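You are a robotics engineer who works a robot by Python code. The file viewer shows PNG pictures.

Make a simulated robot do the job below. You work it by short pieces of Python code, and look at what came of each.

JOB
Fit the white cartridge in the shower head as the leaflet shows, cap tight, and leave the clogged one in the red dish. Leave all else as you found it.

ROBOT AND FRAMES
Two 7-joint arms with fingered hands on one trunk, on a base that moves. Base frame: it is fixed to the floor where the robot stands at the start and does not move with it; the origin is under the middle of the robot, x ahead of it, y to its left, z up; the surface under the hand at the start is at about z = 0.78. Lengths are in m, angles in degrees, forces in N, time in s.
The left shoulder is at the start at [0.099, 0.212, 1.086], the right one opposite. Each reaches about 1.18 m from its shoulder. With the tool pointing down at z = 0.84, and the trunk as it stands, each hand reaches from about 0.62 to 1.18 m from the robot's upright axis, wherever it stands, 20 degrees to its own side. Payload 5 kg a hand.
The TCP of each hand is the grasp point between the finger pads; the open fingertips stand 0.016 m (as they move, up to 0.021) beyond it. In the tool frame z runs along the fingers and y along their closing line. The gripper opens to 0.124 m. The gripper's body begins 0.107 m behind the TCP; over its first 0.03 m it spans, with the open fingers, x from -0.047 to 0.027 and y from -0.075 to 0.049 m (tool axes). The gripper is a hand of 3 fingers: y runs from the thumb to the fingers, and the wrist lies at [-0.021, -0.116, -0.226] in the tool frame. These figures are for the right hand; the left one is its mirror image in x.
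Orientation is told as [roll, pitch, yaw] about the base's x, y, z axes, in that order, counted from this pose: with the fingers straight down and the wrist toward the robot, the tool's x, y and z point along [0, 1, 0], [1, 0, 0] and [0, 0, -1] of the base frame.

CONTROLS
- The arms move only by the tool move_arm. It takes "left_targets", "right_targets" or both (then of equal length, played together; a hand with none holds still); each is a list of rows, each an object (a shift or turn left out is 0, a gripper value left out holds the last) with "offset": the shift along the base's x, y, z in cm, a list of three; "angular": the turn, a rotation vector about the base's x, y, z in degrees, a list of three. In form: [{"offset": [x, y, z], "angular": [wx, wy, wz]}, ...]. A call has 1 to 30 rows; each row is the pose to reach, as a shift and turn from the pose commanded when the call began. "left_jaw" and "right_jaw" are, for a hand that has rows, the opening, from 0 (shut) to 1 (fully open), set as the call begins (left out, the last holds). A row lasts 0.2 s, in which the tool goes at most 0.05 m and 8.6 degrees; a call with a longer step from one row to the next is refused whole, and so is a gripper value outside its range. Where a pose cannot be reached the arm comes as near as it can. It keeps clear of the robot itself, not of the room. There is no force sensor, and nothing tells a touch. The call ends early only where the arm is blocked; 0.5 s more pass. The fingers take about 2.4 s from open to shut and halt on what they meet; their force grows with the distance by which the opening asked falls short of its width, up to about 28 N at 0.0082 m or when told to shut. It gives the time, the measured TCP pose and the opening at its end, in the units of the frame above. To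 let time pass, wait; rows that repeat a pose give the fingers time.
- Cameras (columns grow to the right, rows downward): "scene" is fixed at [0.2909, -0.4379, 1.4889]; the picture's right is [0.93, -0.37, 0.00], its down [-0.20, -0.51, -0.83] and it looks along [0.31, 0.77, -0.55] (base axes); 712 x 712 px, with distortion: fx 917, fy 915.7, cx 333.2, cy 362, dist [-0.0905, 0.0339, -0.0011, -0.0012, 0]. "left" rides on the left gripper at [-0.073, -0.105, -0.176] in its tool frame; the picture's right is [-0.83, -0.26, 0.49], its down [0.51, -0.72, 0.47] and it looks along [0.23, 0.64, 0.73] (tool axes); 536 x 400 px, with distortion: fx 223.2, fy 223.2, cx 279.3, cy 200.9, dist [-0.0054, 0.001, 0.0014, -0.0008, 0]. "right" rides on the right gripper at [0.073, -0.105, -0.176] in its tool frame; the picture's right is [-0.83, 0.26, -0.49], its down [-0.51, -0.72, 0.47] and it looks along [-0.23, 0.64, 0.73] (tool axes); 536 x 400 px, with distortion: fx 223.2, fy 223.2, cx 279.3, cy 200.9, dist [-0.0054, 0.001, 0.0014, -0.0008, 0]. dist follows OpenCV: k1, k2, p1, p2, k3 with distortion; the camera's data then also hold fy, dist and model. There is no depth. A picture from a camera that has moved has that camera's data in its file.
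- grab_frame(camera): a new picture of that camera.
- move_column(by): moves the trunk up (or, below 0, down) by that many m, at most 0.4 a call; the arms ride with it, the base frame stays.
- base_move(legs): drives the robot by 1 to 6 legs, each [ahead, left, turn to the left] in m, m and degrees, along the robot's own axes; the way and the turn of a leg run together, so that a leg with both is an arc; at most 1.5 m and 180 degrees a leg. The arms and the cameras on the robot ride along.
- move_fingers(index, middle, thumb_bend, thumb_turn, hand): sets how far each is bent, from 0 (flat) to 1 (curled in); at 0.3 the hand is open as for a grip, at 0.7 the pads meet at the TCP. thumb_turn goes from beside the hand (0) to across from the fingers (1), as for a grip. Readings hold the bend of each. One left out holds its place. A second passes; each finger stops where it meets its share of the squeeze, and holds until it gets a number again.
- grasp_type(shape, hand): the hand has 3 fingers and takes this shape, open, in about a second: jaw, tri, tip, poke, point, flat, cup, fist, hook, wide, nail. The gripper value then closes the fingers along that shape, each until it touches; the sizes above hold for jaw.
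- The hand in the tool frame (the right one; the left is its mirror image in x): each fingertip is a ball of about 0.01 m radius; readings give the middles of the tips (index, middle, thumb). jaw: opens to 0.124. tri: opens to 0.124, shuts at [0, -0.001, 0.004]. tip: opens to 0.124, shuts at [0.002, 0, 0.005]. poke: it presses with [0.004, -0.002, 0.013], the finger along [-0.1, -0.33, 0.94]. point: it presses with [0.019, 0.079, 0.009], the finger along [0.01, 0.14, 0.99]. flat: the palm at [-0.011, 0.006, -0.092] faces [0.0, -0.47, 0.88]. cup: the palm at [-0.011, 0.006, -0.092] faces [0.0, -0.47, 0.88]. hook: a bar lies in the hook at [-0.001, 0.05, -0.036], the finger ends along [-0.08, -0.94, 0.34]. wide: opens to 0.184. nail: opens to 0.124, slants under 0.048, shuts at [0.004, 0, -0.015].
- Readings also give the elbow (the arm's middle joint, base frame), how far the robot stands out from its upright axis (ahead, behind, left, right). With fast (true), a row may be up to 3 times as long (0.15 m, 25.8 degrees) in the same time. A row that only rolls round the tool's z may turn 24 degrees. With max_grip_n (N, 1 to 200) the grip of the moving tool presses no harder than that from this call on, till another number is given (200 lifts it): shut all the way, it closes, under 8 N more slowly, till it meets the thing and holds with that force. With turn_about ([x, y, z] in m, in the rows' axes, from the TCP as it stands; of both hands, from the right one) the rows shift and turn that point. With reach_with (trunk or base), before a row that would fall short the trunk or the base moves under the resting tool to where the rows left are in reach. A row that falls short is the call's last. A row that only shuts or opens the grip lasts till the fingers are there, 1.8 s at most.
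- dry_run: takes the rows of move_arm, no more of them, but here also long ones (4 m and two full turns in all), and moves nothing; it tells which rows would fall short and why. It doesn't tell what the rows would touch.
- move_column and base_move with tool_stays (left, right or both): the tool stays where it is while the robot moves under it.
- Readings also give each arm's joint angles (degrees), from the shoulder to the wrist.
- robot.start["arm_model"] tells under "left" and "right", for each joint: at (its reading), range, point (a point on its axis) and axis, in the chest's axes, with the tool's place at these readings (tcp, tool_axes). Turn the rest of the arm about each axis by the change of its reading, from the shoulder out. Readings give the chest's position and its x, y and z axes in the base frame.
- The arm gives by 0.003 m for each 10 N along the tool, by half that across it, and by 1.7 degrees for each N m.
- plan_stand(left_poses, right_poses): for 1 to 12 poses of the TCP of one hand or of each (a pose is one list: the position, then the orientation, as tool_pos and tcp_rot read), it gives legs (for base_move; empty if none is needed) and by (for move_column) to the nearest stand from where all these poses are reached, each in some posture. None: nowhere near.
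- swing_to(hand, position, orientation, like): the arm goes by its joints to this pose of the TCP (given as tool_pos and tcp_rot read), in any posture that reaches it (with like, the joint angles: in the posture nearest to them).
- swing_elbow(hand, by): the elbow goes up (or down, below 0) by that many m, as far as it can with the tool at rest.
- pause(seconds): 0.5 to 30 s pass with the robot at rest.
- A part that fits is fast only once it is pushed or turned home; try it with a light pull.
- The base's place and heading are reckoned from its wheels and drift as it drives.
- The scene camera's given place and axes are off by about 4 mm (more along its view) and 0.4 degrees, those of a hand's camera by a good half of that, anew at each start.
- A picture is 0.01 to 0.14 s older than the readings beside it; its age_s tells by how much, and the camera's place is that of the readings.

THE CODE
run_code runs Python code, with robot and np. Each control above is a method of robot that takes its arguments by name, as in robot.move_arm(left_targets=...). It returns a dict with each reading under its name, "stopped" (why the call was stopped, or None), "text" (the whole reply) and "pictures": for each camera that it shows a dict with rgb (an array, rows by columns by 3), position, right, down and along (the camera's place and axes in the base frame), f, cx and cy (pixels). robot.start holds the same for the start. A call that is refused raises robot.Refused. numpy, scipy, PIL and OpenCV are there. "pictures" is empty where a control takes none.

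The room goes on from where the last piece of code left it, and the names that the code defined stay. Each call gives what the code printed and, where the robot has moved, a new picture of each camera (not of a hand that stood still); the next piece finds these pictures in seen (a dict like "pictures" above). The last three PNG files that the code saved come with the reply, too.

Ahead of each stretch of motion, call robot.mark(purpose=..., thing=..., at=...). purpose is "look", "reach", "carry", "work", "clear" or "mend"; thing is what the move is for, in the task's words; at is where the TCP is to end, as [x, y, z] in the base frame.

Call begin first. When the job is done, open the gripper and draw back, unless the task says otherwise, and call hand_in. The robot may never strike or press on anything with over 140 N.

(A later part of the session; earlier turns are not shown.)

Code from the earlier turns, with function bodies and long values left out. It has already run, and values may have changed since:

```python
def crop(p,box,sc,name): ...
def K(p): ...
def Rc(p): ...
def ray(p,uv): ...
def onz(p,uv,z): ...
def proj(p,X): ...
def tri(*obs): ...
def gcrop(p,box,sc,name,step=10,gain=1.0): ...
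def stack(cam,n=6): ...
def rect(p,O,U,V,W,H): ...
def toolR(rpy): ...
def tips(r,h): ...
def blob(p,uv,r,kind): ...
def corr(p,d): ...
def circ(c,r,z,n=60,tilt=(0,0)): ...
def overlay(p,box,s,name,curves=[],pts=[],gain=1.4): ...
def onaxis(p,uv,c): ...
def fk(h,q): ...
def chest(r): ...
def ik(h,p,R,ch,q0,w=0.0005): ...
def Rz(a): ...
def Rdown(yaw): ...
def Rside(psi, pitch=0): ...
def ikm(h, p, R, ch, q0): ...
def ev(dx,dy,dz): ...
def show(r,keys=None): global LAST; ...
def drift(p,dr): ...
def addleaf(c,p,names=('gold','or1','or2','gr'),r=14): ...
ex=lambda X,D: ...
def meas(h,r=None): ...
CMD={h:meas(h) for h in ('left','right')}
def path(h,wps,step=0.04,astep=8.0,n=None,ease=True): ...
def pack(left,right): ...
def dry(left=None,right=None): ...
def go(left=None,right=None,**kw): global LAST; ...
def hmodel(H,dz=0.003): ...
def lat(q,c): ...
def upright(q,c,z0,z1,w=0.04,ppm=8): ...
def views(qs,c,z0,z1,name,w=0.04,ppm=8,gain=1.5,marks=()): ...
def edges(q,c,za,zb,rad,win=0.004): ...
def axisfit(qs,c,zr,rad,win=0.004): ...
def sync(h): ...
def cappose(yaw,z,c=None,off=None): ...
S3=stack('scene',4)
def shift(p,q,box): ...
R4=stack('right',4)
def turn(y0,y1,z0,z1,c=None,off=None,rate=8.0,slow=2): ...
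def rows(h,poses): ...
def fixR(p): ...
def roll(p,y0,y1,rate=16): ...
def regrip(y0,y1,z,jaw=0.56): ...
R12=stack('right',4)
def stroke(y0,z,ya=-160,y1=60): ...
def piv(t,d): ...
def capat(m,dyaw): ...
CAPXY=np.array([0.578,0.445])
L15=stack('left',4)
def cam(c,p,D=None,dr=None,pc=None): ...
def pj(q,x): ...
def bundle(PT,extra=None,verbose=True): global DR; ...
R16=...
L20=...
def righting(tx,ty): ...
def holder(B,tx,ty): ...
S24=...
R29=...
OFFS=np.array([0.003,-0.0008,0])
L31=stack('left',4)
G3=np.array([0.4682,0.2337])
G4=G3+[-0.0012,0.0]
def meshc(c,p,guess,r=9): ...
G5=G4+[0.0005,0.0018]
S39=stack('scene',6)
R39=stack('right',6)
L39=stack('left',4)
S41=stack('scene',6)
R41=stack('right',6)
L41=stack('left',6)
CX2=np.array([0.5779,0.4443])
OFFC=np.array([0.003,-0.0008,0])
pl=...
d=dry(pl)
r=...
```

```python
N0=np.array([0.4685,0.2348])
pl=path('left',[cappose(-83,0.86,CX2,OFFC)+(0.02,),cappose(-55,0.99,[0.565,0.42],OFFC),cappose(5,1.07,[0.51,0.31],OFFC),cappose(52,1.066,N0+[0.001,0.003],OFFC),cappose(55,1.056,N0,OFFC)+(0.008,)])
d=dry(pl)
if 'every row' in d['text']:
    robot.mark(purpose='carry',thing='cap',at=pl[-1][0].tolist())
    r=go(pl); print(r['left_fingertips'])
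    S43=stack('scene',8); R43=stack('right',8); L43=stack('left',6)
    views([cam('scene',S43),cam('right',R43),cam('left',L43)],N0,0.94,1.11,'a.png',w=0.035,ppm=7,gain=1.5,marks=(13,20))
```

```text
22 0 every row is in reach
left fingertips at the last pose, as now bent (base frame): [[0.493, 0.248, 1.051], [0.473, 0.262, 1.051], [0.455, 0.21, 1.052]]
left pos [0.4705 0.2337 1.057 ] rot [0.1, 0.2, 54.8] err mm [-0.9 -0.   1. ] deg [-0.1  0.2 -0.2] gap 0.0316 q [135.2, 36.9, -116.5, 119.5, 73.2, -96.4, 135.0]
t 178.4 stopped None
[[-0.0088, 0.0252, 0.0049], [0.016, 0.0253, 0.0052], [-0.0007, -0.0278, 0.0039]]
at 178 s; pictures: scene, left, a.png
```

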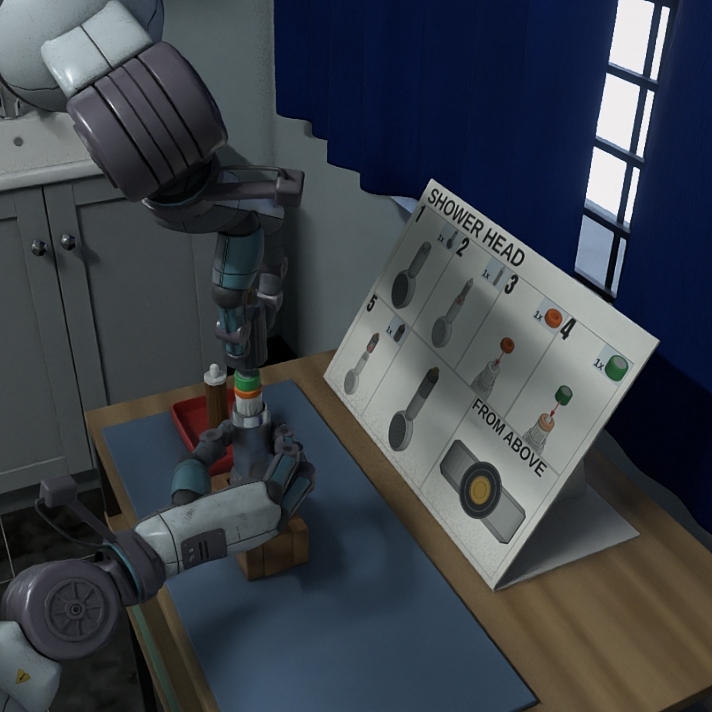

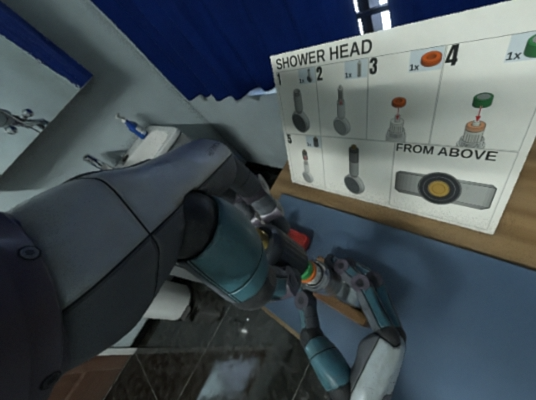

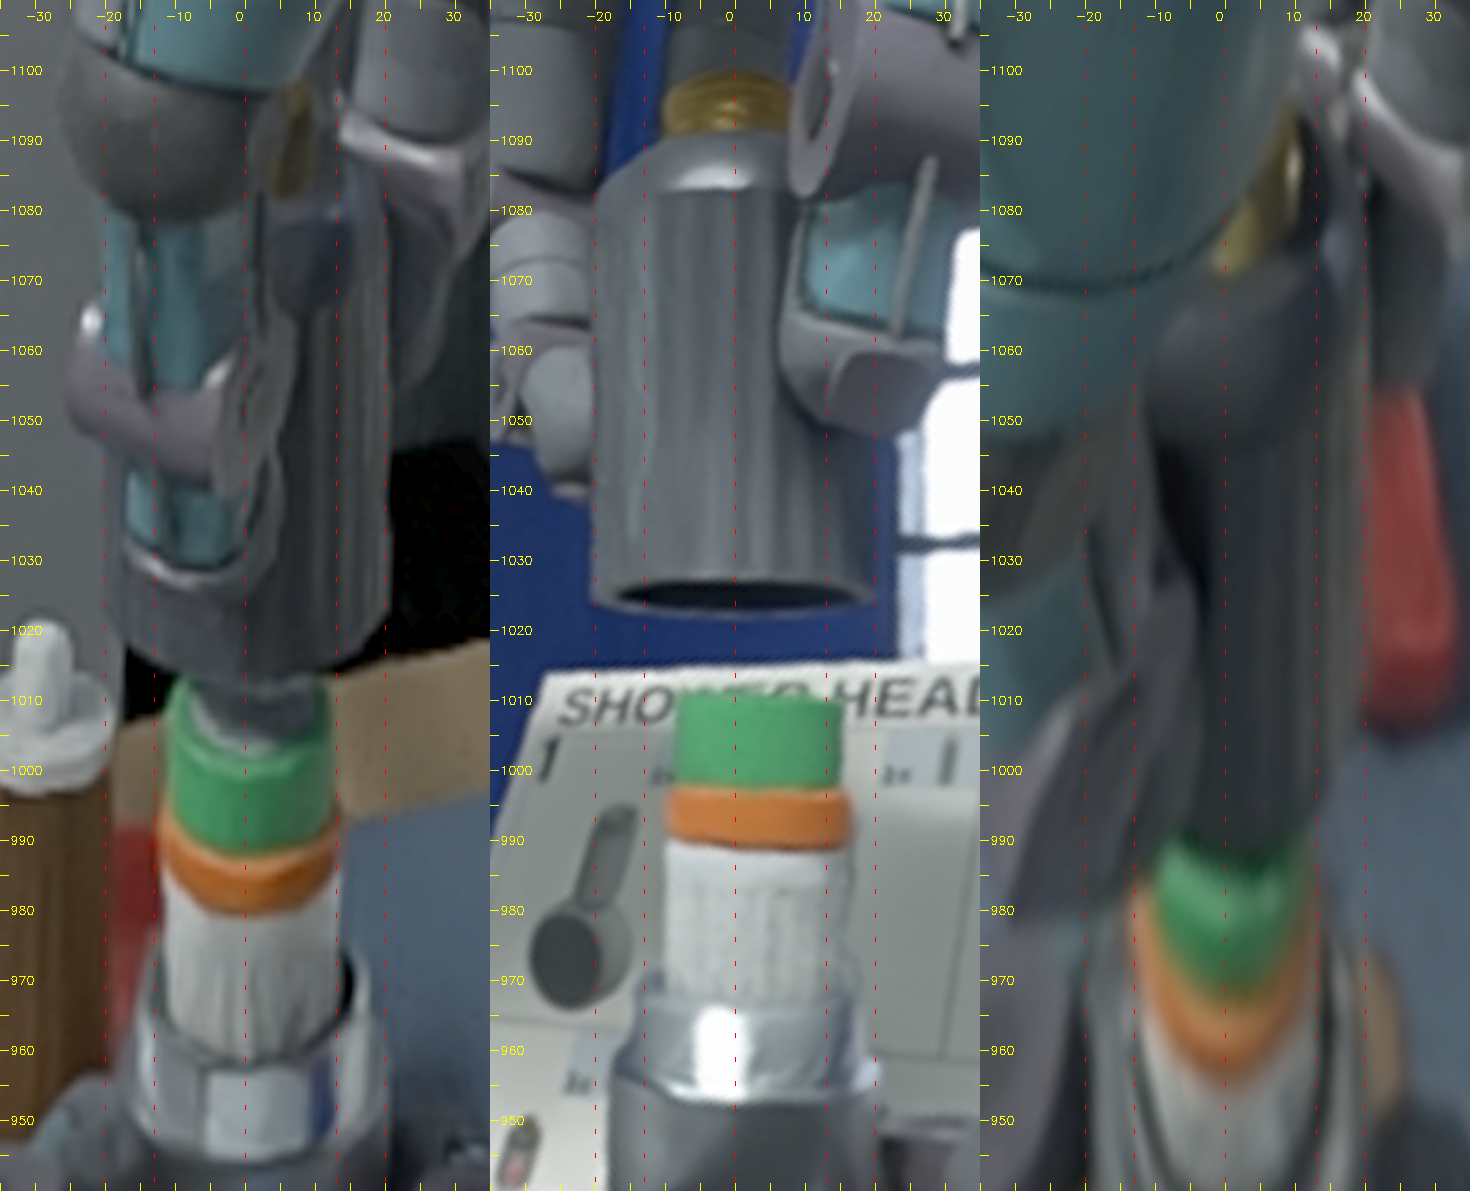

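```python
N1=N0+[0.0002,-0.0022]
pl=path('left',[cappose(55,1.05,N1,OFFC)+(0.005,),cappose(55,1.004,N1,OFFC)+(0.009,)])
robot.mark(purpose='carry',thing='cap',at=[*N1,0.993])
r=go(pl); print(r['left_fingertips'])
S44=stack('scene',8); R44=stack('right',8); L44=stack('left',6)
views([cam('scene',S44),cam('right',R44),cam('left',L44)],N0,0.925,1.055,'a.png',w=0.03,ppm=8,gain=1.6,marks=(16.5,20))
```

```text
left pos [0.4713 0.2303 1.0041] rot [0.1, 0.2, 54.9] err mm [-0.3 -1.2  0.1] deg [-0.1  0.2 -0.1] gap 0.0316 q [131.2, 35.6, -118.6, 119.0, 69.3, -94.4, 137.8]
t 180.3 stopped None
[[-0.0088, 0.0252, 0.0049], [0.016, 0.0253, 0.0052], [-0.0007, -0.0278, 0.0039]]
at 180 s; pictures: scene, left, a.png
```

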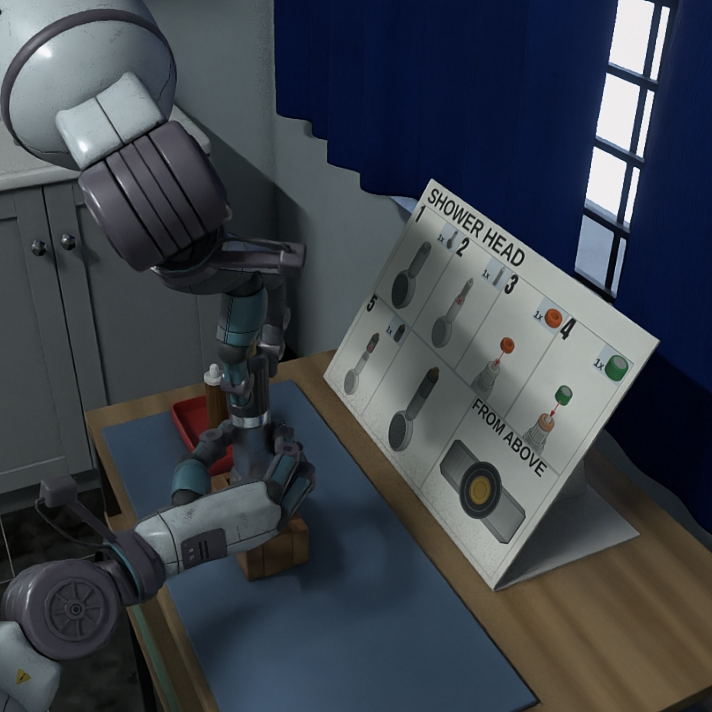

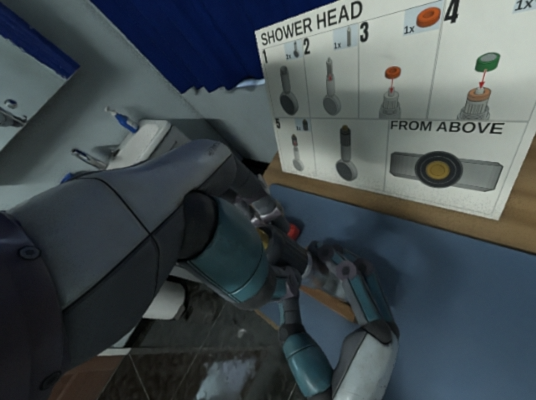

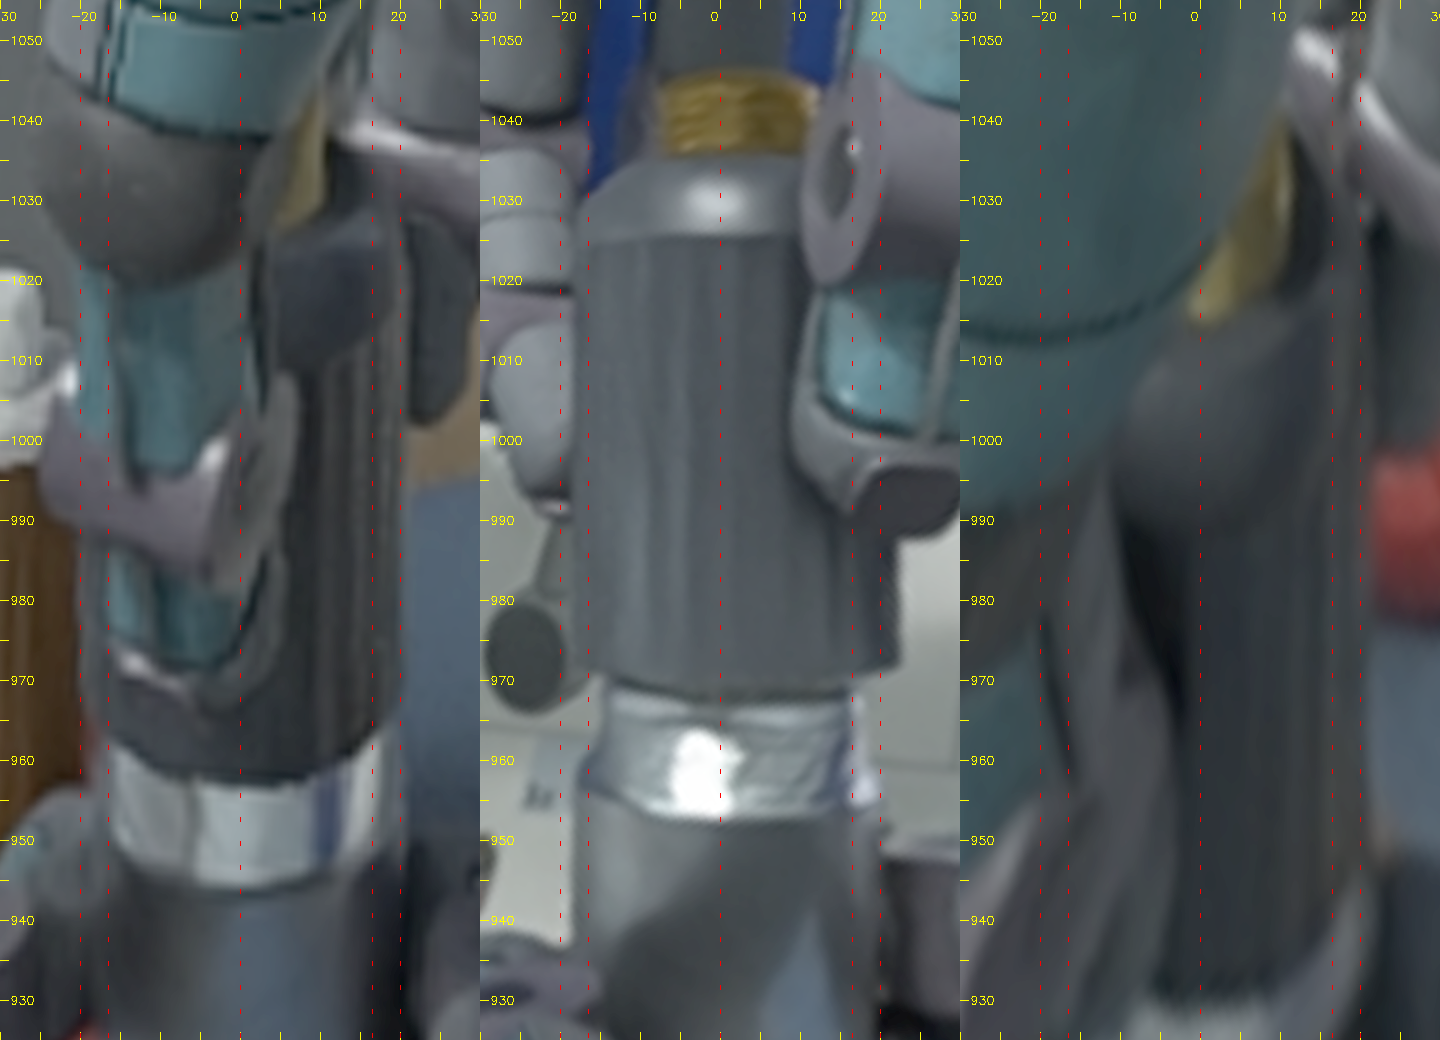

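```python
N2=N1+[0.0009,0.0009]
r=go([cappose(55,z,N2,OFFC) for z in (1.003,1.0,0.997,0.994)]); print(r['left_fingertips'],r['right_tool_pos'])
S45=stack('scene',6); R45=stack('right',8)
views([cam('scene',S45),cam('right',R45),cam('right',R12)],N0,0.925,1.055,'a.png',w=0.03,ppm=8,gain=1.6,marks=(16.5,20))
```

```text
left pos [0.4726 0.2312 0.9954] rot [0.3, -0.1, 54.8] err mm [ 0.1 -1.2  1.4] deg [ 0.3  0.2 -0.2] gap 0.0315 q [131.1, 35.2, -119.6, 118.8, 68.7, -93.8, 138.3]
t 181.5 stopped None
[[-0.0087, 0.0236, 0.005], [0.0154, 0.0238, 0.0041], [-0.001, -0.0283, 0.004]] [0.4759, 0.2411, 0.9264]
at 182 s; pictures: scene, left, a.png
```

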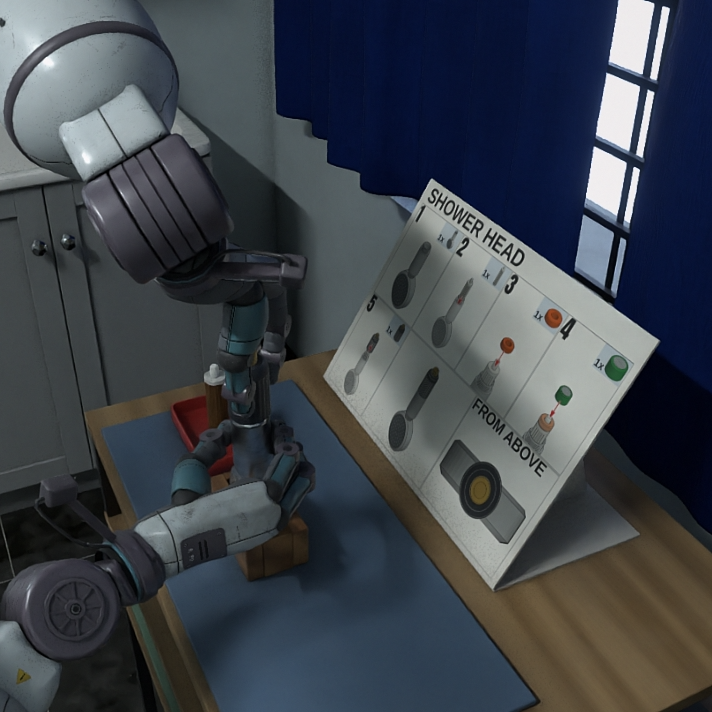

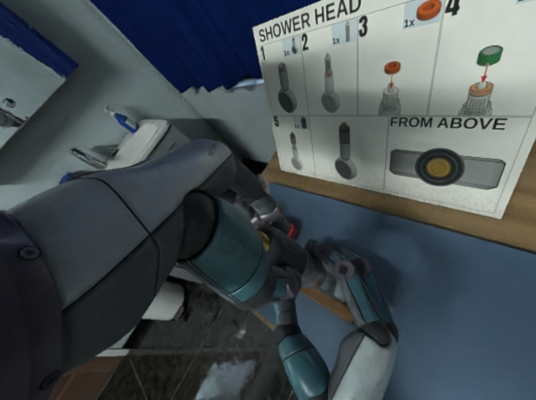

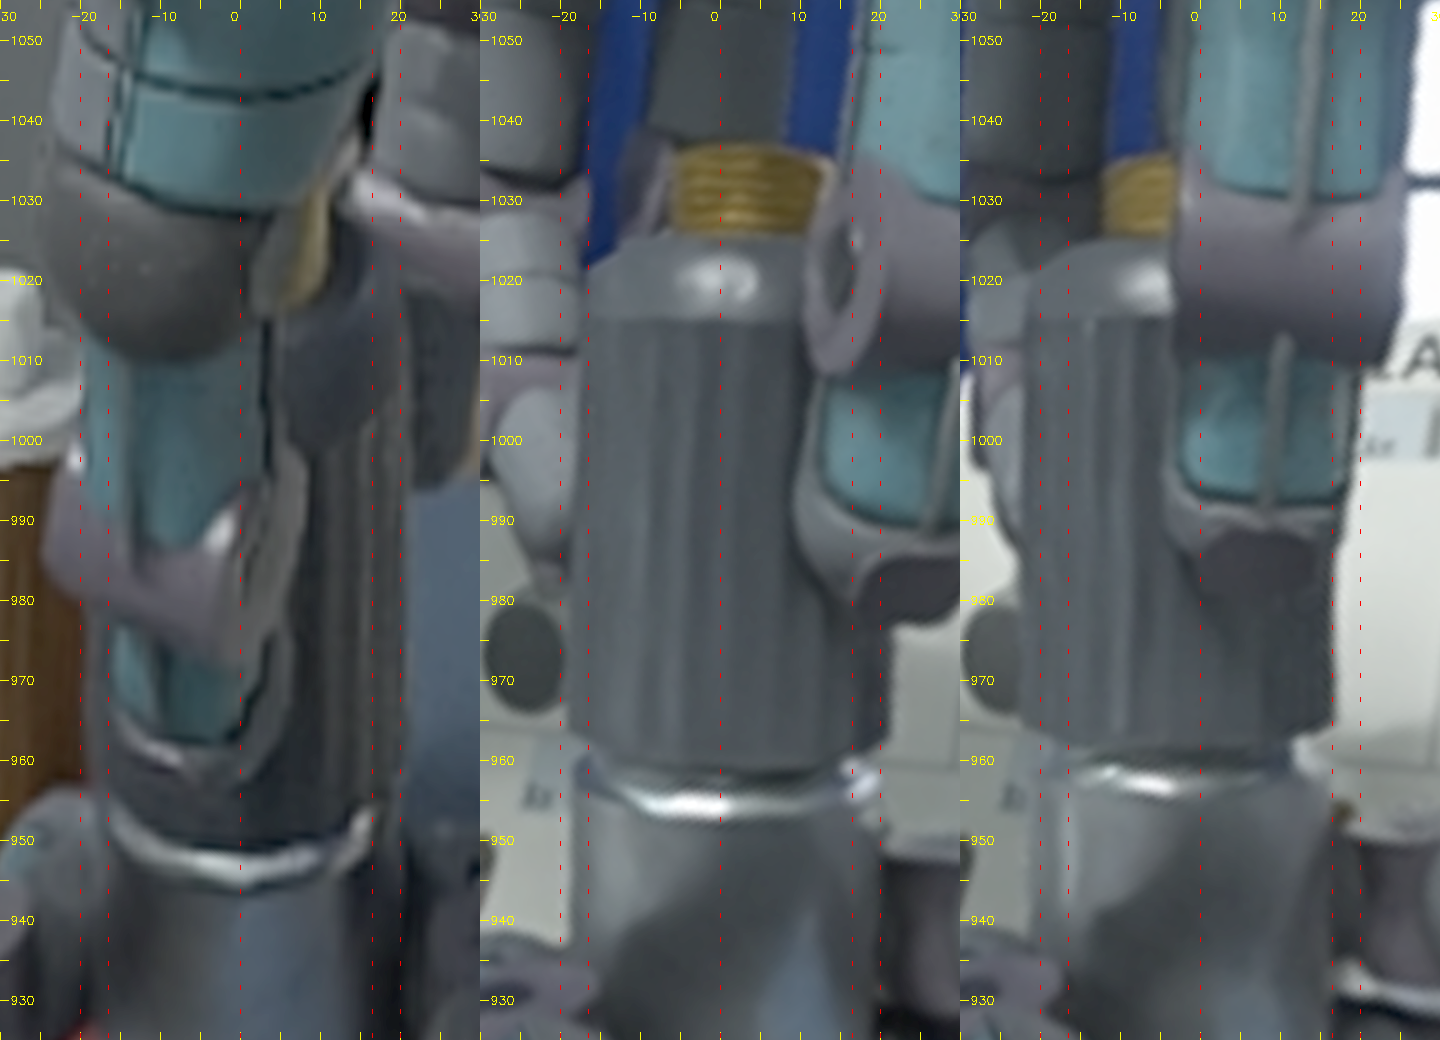

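```python
HC=np.array([0.4696,0.2338])
pl=turn(55,-150,0.994,0.9915,rate=8.4)
d=dry(pl)
if 'every row' in d['text']:
    robot.mark(purpose='work',thing='cap',at=[*HC,0.9915])
    r=go(pl); print(r['left_fingertips'],r['right_fingertips'],r['right_tool_pos'],r['right_tcp_rot'])
    S46=stack('scene',6); R46=stack('right',8)
    views([cam('scene',S46),cam('right',R46),cam('right',R45)],N0,0.925,1.055,'a.png',w=0.03,ppm=8,gain=1.6,marks=(16.5,20))
```

```text
27 0 every row is in reach
left fingertips at the last pose, as now bent (base frame): [[0.442, 0.231, 0.987], [0.455, 0.209, 0.988], [0.492, 0.25, 0.988]]
left pos [0.467  0.2332 0.9925] rot [-0.2, 0.1, -149.8] err mm [-0.4 -2.8  1. ] deg [0.2 0.  0.2] gap 0.0327 q [117.2, 40.8, -104.6, 90.2, 129.5, -87.2, -105.7]
t 187.3 stopped None
[[-0.0082, 0.0246, 0.0051], [0.0157, 0.0251, 0.0052], [-0.0009, -0.0281, 0.0033]] [[0.0077, 0.0208, 0.006], [-0.0148, 0.0224, 0.0033], [0.0004, -0.0277, 0.0033]] [0.4761, 0.2406, 0.9261] [89.9, 0.1, -30.0]
at 187 s; pictures: scene, left, a.png
```

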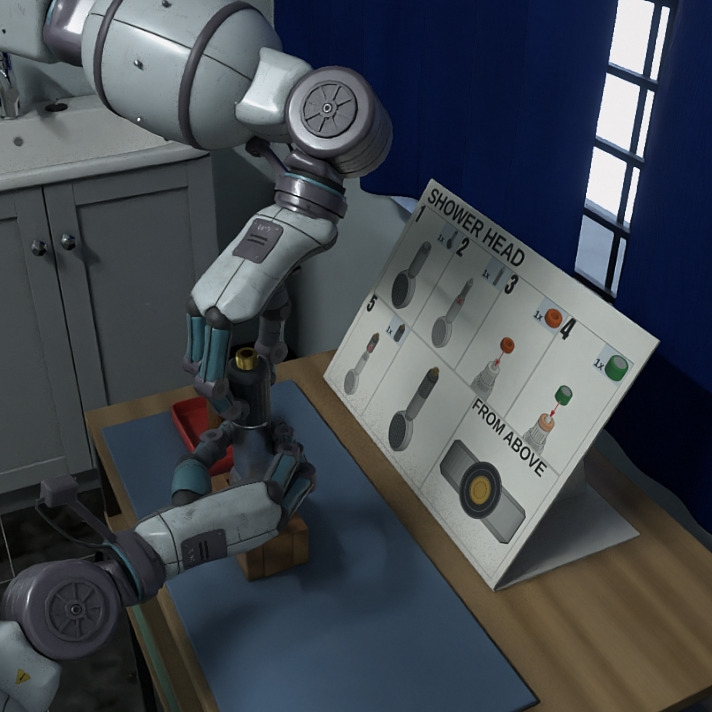

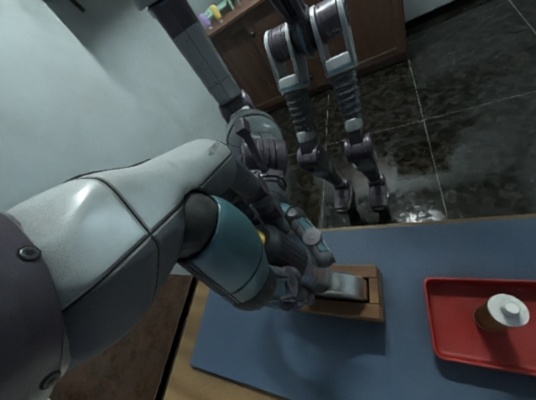

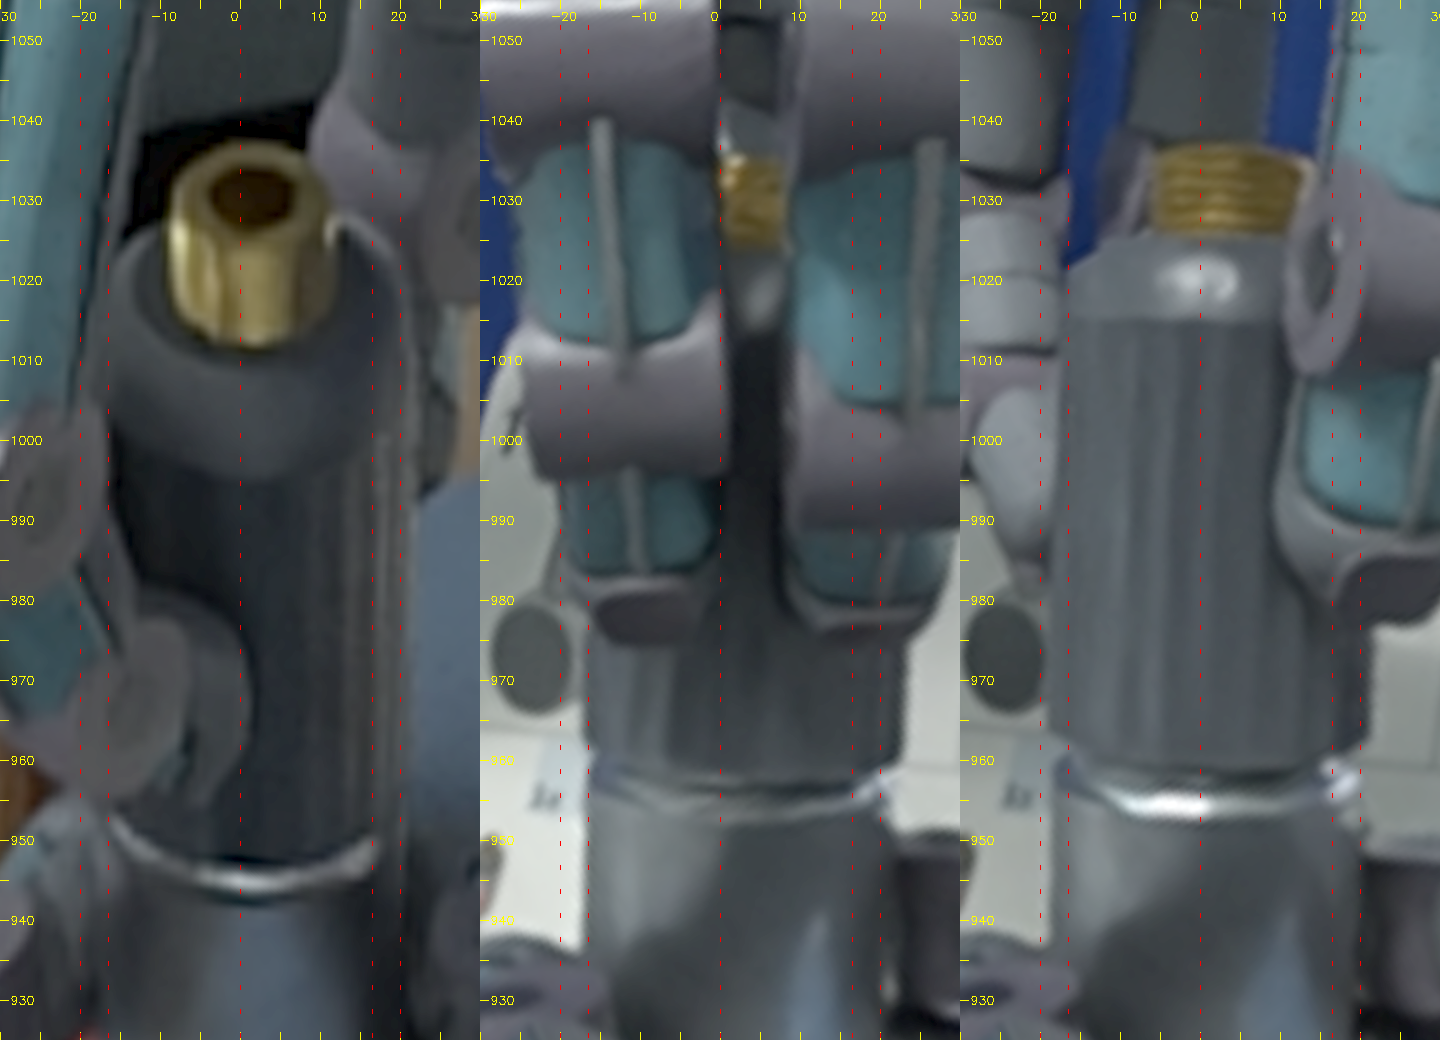

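```python
HC=np.array([0.4702,0.2355]); OFFC=np.array([0.0025,-0.0005,0])
def regrip(y0,y1,z,jaw=0.52):
    go([CMD['left']],left_jaw=jaw)
    r=go(roll(CMD['left'][0],y0,y1)+[cappose(y1,z,HC)])
    if r['stopped']: return r
    return go([CMD['left']],left_jaw=0,max_grip_n=200)
def screw(y0,z,ya=55,y1=-150):
    robot.mark(purpose='work',thing='cap',at=[*HC,z-0.002])
    d=robot.dry_run(**pack(roll(CMD['left'][0],y0,ya),None))
    if 'every row' not in d['text']: print(d['text']); return None
    r=regrip(y0,ya,z)
    if r['stopped']: return None
    pl=turn(ya,y1,z,z-0.0022*(ya-y1)/205,rate=8.4)
    d=robot.dry_run(**pack(pl,None))
    if 'every row' not in d['text']: print(d['text']); return None
    r=go(pl); print(r['left_fingertips'],r['right_fingertips'],r['right_tool_pos'],r['right_tcp_rot']); return r
r=screw(-150,0.993); R47=stack('right',6)
ok=r is not None and not r['stopped'] and abs(r['left_tcp_rot'][2]+150)<0.6
if ok: r=screw(-150,0.992)
S48=stack('scene',6); R48=stack('right',6)
views([cam('scene',S48),cam('right',R47),cam('right',R48)],N0,0.925,1.055,'a.png',w=0.03,ppm=8,gain=1.6,marks=(16.5,20))
```

```text
left pos [0.4668 0.236  0.9921] rot [-0.3, 0.1, -149.9] err mm [-0.6  0.   0.6] deg [0.3 0.1 0.1] gap 0.0624 q [117.1, 40.7, -104.7, 90.1, 129.5, -87.3, -105.8]
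t 188.9 stopped None
left pos [0.4736 0.2327 0.9945] rot [-0.2, 0.0, 55.1] err mm [ 1.1 -1.8  1.5] deg [-0.1 -0.2  0.1] gap 0.0626 q [122.6, 38.3, -110.8, 118.6, 63.9, -100.0, 135.7]
t 192.6 stopped None
left pos [0.4737 0.2328 0.9946] rot [0.0, -0.1, 55.0] err mm [ 1.2 -1.7  1.6] deg [ 0.1 -0.1 -0. ] gap 0.0323 q [122.6, 38.3, -110.8, 118.6, 63.8, -100.0, 135.6]
t 194.7 stopped None
left pos [0.4654 0.2368 0.9913] rot [0.2, 0.4, -149.8] err mm [-3.1 -0.6  0.5] deg [ 0.  -0.4  0.2] gap 0.0265 q [116.7, 41.1, -103.6, 90.4, 128.8, -87.4, -105.4]
t 200.6 stopped None
[[-0.0088, 0.0202, 0.005], [0.0159, 0.0204, 0.0064], [0.0025, -0.0312, 0.0031]] [[0.0079, 0.02, 0.005], [-0.0161, 0.0208, 0.0047], [0.0, -0.0268, 0.0037]] [0.4784, 0.2419, 0.926] [89.8, 0.1, -30.2]
left pos [0.469  0.2371 0.9911] rot [0.0, 0.1, -149.8] err mm [ 0.5 -0.3  0.3] deg [ 0.1 -0.1  0.2] gap 0.0652 q [116.5, 41.0, -103.6, 90.0, 128.9, -87.6, -105.6]
t 202.4 stopped None
left pos [0.4723 0.2332 0.9929] rot [0.1, 0.0, 55.2] err mm [-0.2 -1.3  0.9] deg [0.1 0.1 0.2] gap 0.0648 q [122.0, 38.4, -109.6, 118.6, 63.7, -101.1, 135.3]
t 206.1 stopped None
left pos [0.4725 0.2336 0.9928] rot [0.1, -0.2, 55.1] err mm [-0.  -0.9  0.8] deg [ 0.2 -0.   0.1] gap 0.0316 q [122.0, 38.4, -109.7, 118.6, 63.6, -101.1, 135.3]
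t 208.2 stopped None
left pos [0.4664 0.235  0.9917] rot [-0.2, 0.2, -150.0] err mm [-2.1 -2.4  1.9] deg [ 0.3 -0.1  0. ] gap 0.0263 q [116.8, 40.8, -104.5, 90.1, 129.3, -87.3, -106.0]
t 214.1 stopped None
[[-0.01, 0.0208, 0.0049], [0.0146, 0.0205, 0.0064], [0.0005, -0.0305, 0.0029]] [[0.0079, 0.02, 0.005], [-0.0158, 0.0209, 0.003], [0.0, -0.0268, 0.0037]] [0.4774, 0.2432, 0.9258] [89.8, 0.3, -30.2]
at 214 s; pictures: scene, right, left, a.png
```

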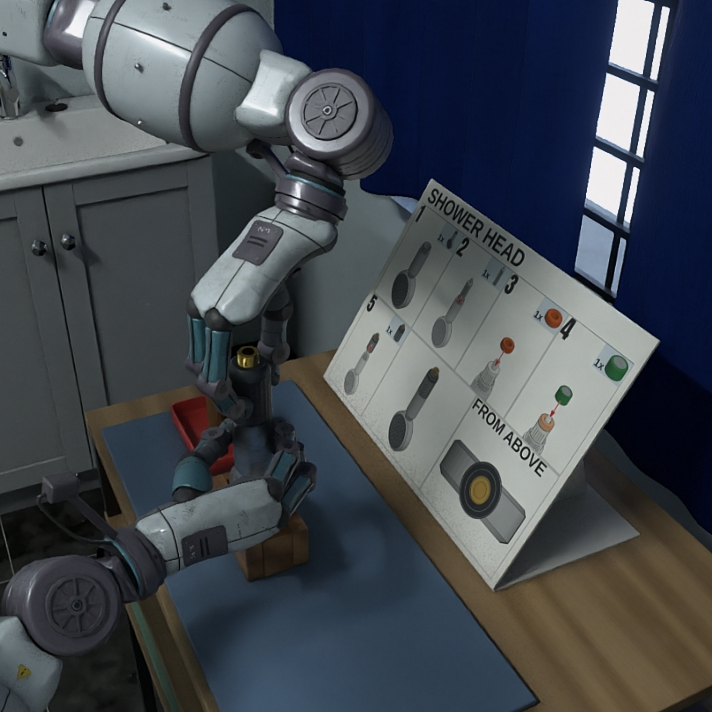

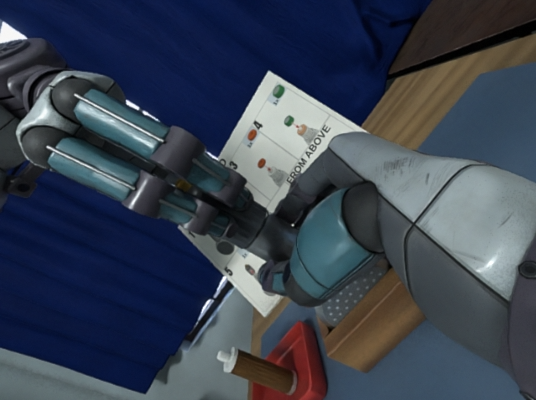

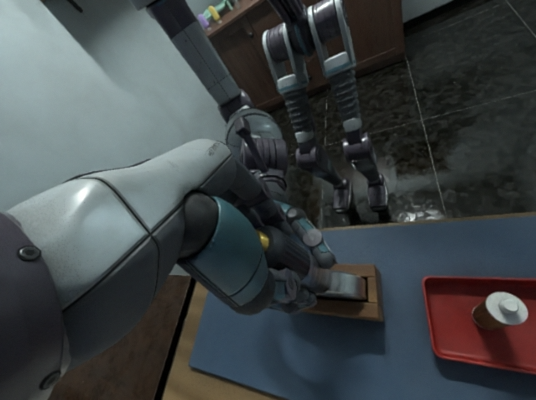

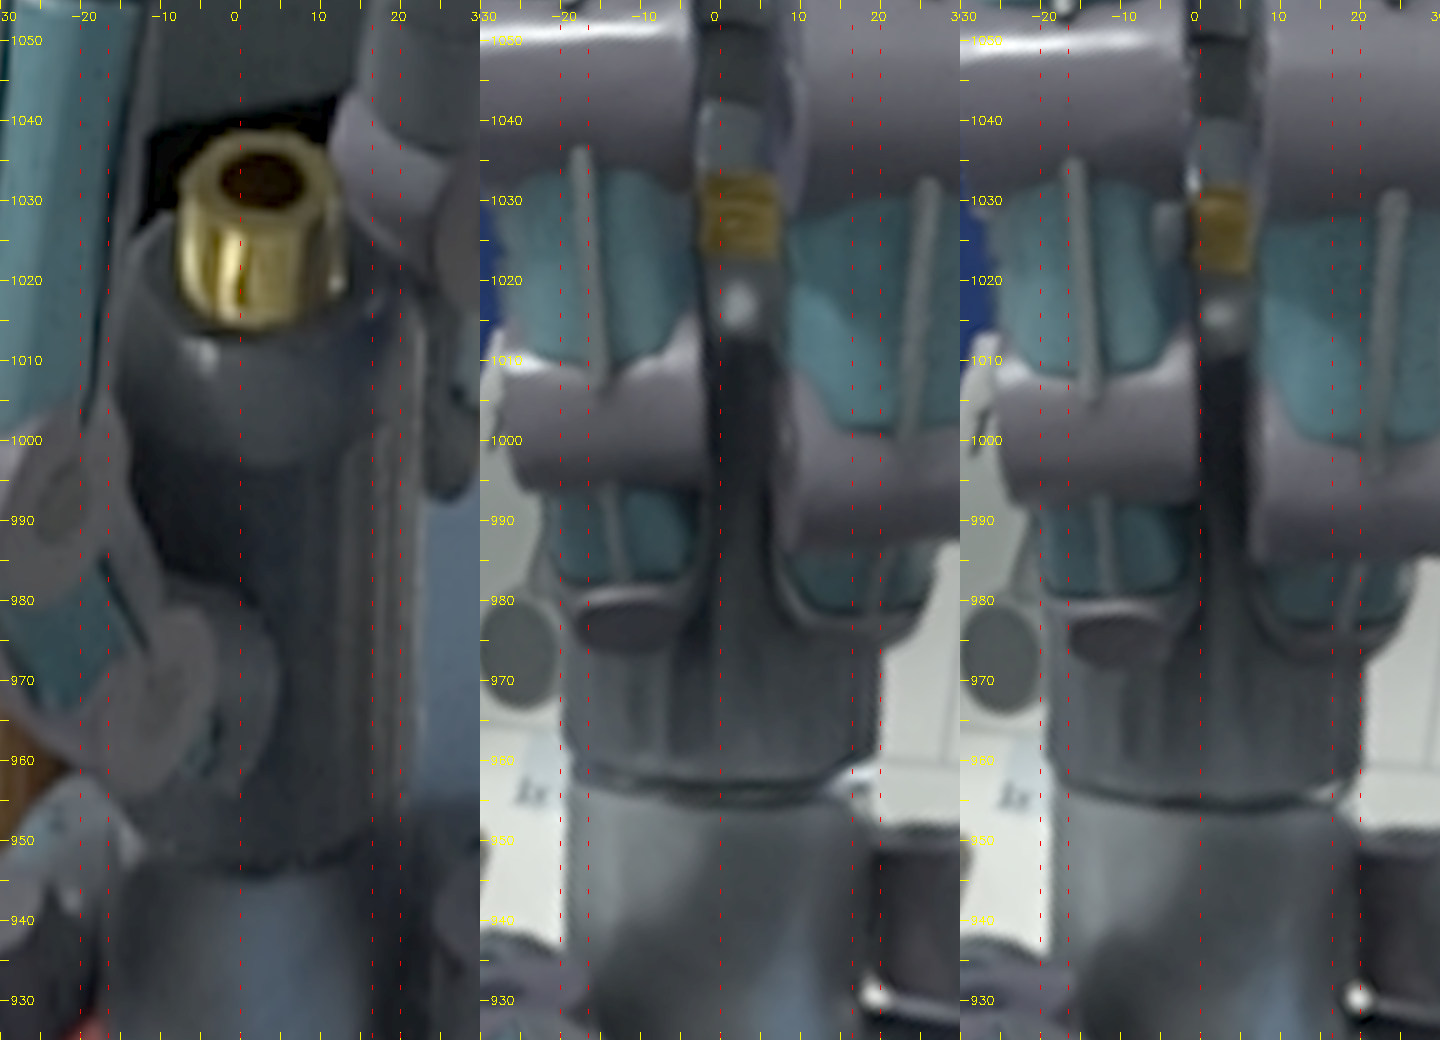

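```python
def tipcentre(r):
    t=np.array(r['left_fingertips'])[:,:2]; A=2*(t[1:]-t[0]); b=(t[1:]**2).sum(1)-(t[0]**2).sum(); return np.linalg.solve(A,b)
def grip_centre(r):
    c=tipcentre(r); off=np.array([0.5*(c[0]+OFFC[0]),c[1],0]); p,R=CMD['left']; return (p+R@off)[:2],off
HC=np.array([0.4700,0.2345])
robot.mark(purpose='work',thing='cap',at=[*HC,0.9885])
r=regrip(-150,55,0.9905); c,off=grip_centre(r); print(r['left_fingertips'],c,off)
pl=turn(55,-150,0.9905,0.9888,c,off,rate=8.4)
d=dry(pl)
if 'every row' in d['text'] and not r['stopped']:
    r=go(pl); print(r['left_fingertips'],r['right_fingertips'],r['right_tool_pos'],r['right_tcp_rot'])
S49=stack('scene',6); R49=stack('right',6)
views([cam('scene',S49),cam('right',R49),cam('right',R4)],N0,0.925,1.055,'a.png',w=0.03,ppm=8,gain=1.6,marks=(16.5,20))
```

```text
left pos [0.4677 0.2368 0.99  ] rot [-0.1, 0.1, -150.0] err mm [-0.8 -0.6  0.2] deg [ 0.1 -0.   0. ] gap 0.0649 q [116.7, 40.8, -104.5, 89.9, 129.3, -87.4, -106.2]
t 216.0 stopped None
left pos [0.4734 0.2329 0.9905] rot [-0.1, 0.2, 55.1] err mm [ 1.1 -0.6  0. ] deg [-0.2  0.   0.1] gap 0.0645 q [123.2, 38.1, -111.2, 118.7, 64.3, -99.7, 136.0]
t 219.7 stopped None
left pos [0.4736 0.2334 0.9907] rot [0.0, 0.1, 55.1] err mm [ 1.3 -0.1  0.2] deg [-0.1  0.1  0.1] gap 0.0287 q [123.2, 38.1, -111.2, 118.7, 64.3, -99.7, 135.9]
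t 221.8 stopped None
[[-0.0081, 0.0191, 0.0044], [0.016, 0.016, 0.0052], [0.0001, -0.037, 0.0047]] [0.4663 0.2276] [ 0.0016 -0.0083  0.    ]
27 0 every row is in reach
left fingertips at the last pose, as now bent (base frame): [[0.438, 0.221, 0.984], [0.452, 0.202, 0.984], [0.49, 0.242, 0.985]]
left pos [0.4591 0.2225 0.9889] rot [0.2, 0.8, -150.2] err mm [ 0.7 -2.3  0.1] deg [ 0.2 -0.8 -0.2] gap 0.0258 q [117.7, 40.5, -104.7, 92.1, 129.1, -85.6, -104.4]
t 227.5 stopped None
[[-0.0091, 0.0178, 0.0044], [0.017, 0.0168, 0.0049], [0.0014, -0.0328, 0.0028]] [[0.0077, 0.0158, 0.0036], [-0.0153, 0.0167, 0.0041], [-0.0007, -0.0222, 0.0024]] [0.4773, 0.2437, 0.927] [89.9, 0.2, -30.0]
at 228 s; pictures: scene, right, left, a.png
```

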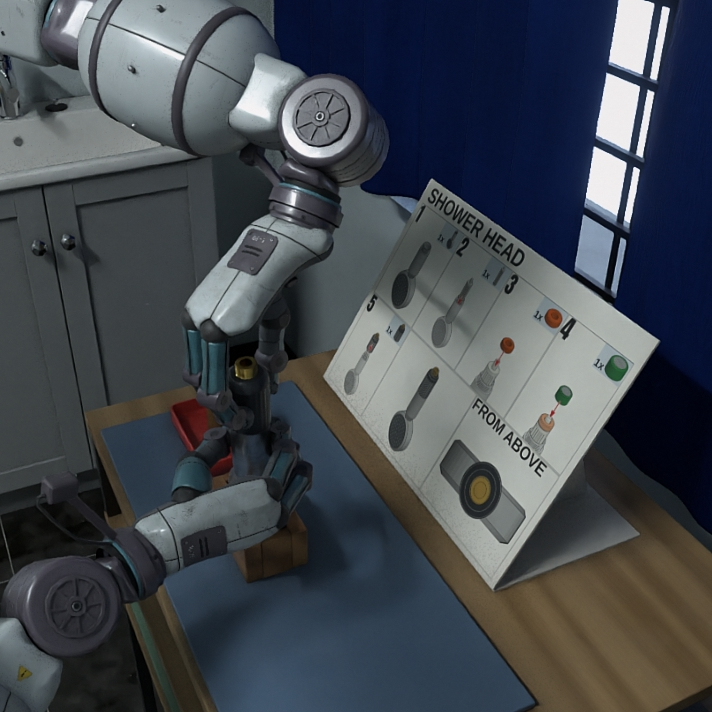

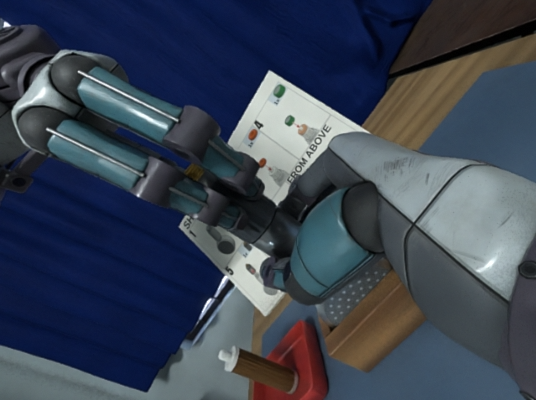

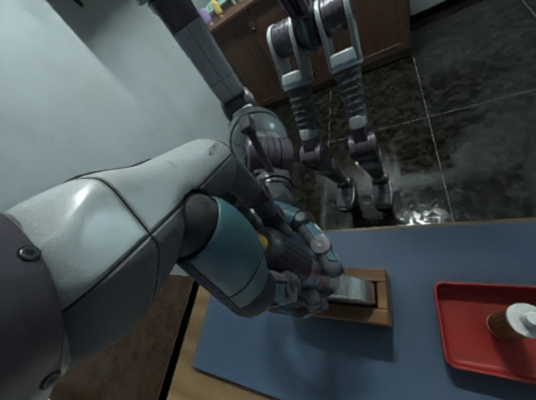

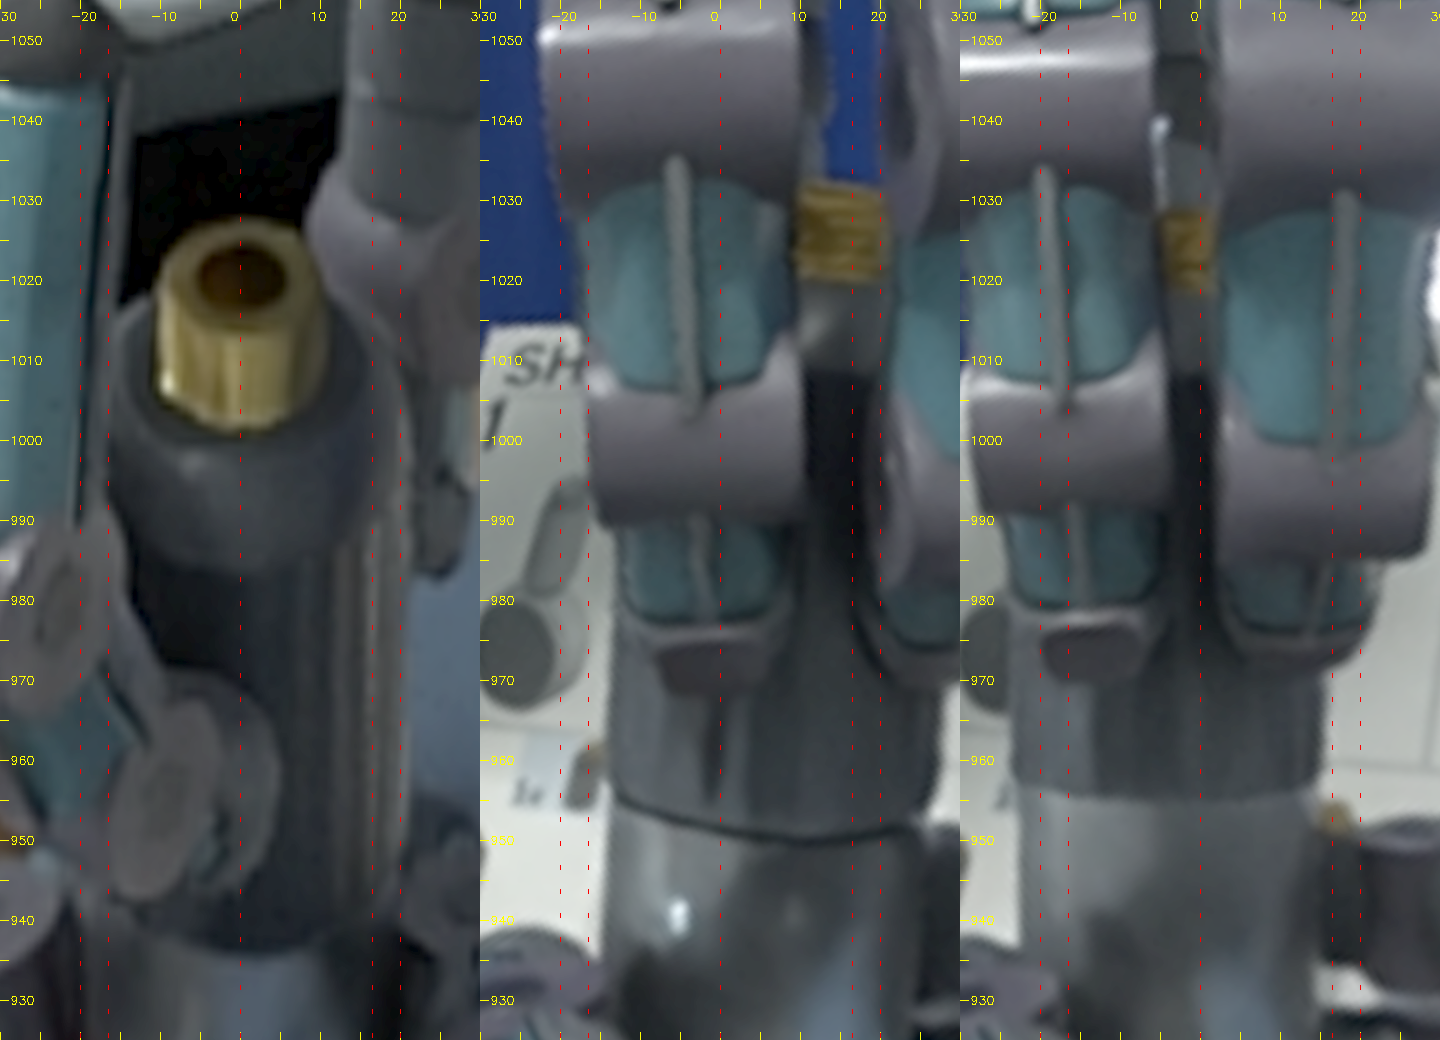

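```python
qS,qR_=cam('scene',S49),cam('right',R49)
def planept(q,c,a,z): return proj(q,np.array([c[0],c[1],z])+lat(q,c)[0]*a)[0]
top=tri((qS,planept(qS,N0,0.0001,1.0203)),(qR_,planept(qR_,N0,0.0145,1.031)));print('brass top',top)
mid=tri((qS,planept(qS,N0,0.0015,0.9495)),(qR_,planept(qR_,N0,0.0065,0.9535)));print('joint',mid)
print('lean from disc centre',(top[0][:2]-[0.4721,0.242])/(top[0][2]-0.84),(top[0]-mid[0])[:2]/(top[0]-mid[0])[2])
a=np.hstack([S3['rgb'][450:600,190:330],S49['rgb'][450:600,190:330]])
gcrop(a,(0,0,280,150),5,'a.png',gain=1.7)
print(shift(S3,S49,(240,555,315,590)))
gcrop(seen['left'],(240,200,420,350),6,'b.png',gain=1.6)
```

```text
brass top (array([0.4649, 0.2184, 1.0301]), [0.0013, 0.0013])
joint (array([0.4682, 0.2276, 0.9546]), [0.0003, 0.0003])
lean from disc centre [-0.0376 -0.124 ] [-0.0429 -0.1212]
(array([-1.0035,  1.5807], dtype=float32), 0.98)
at 228 s; pictures: a.png, b.png
```

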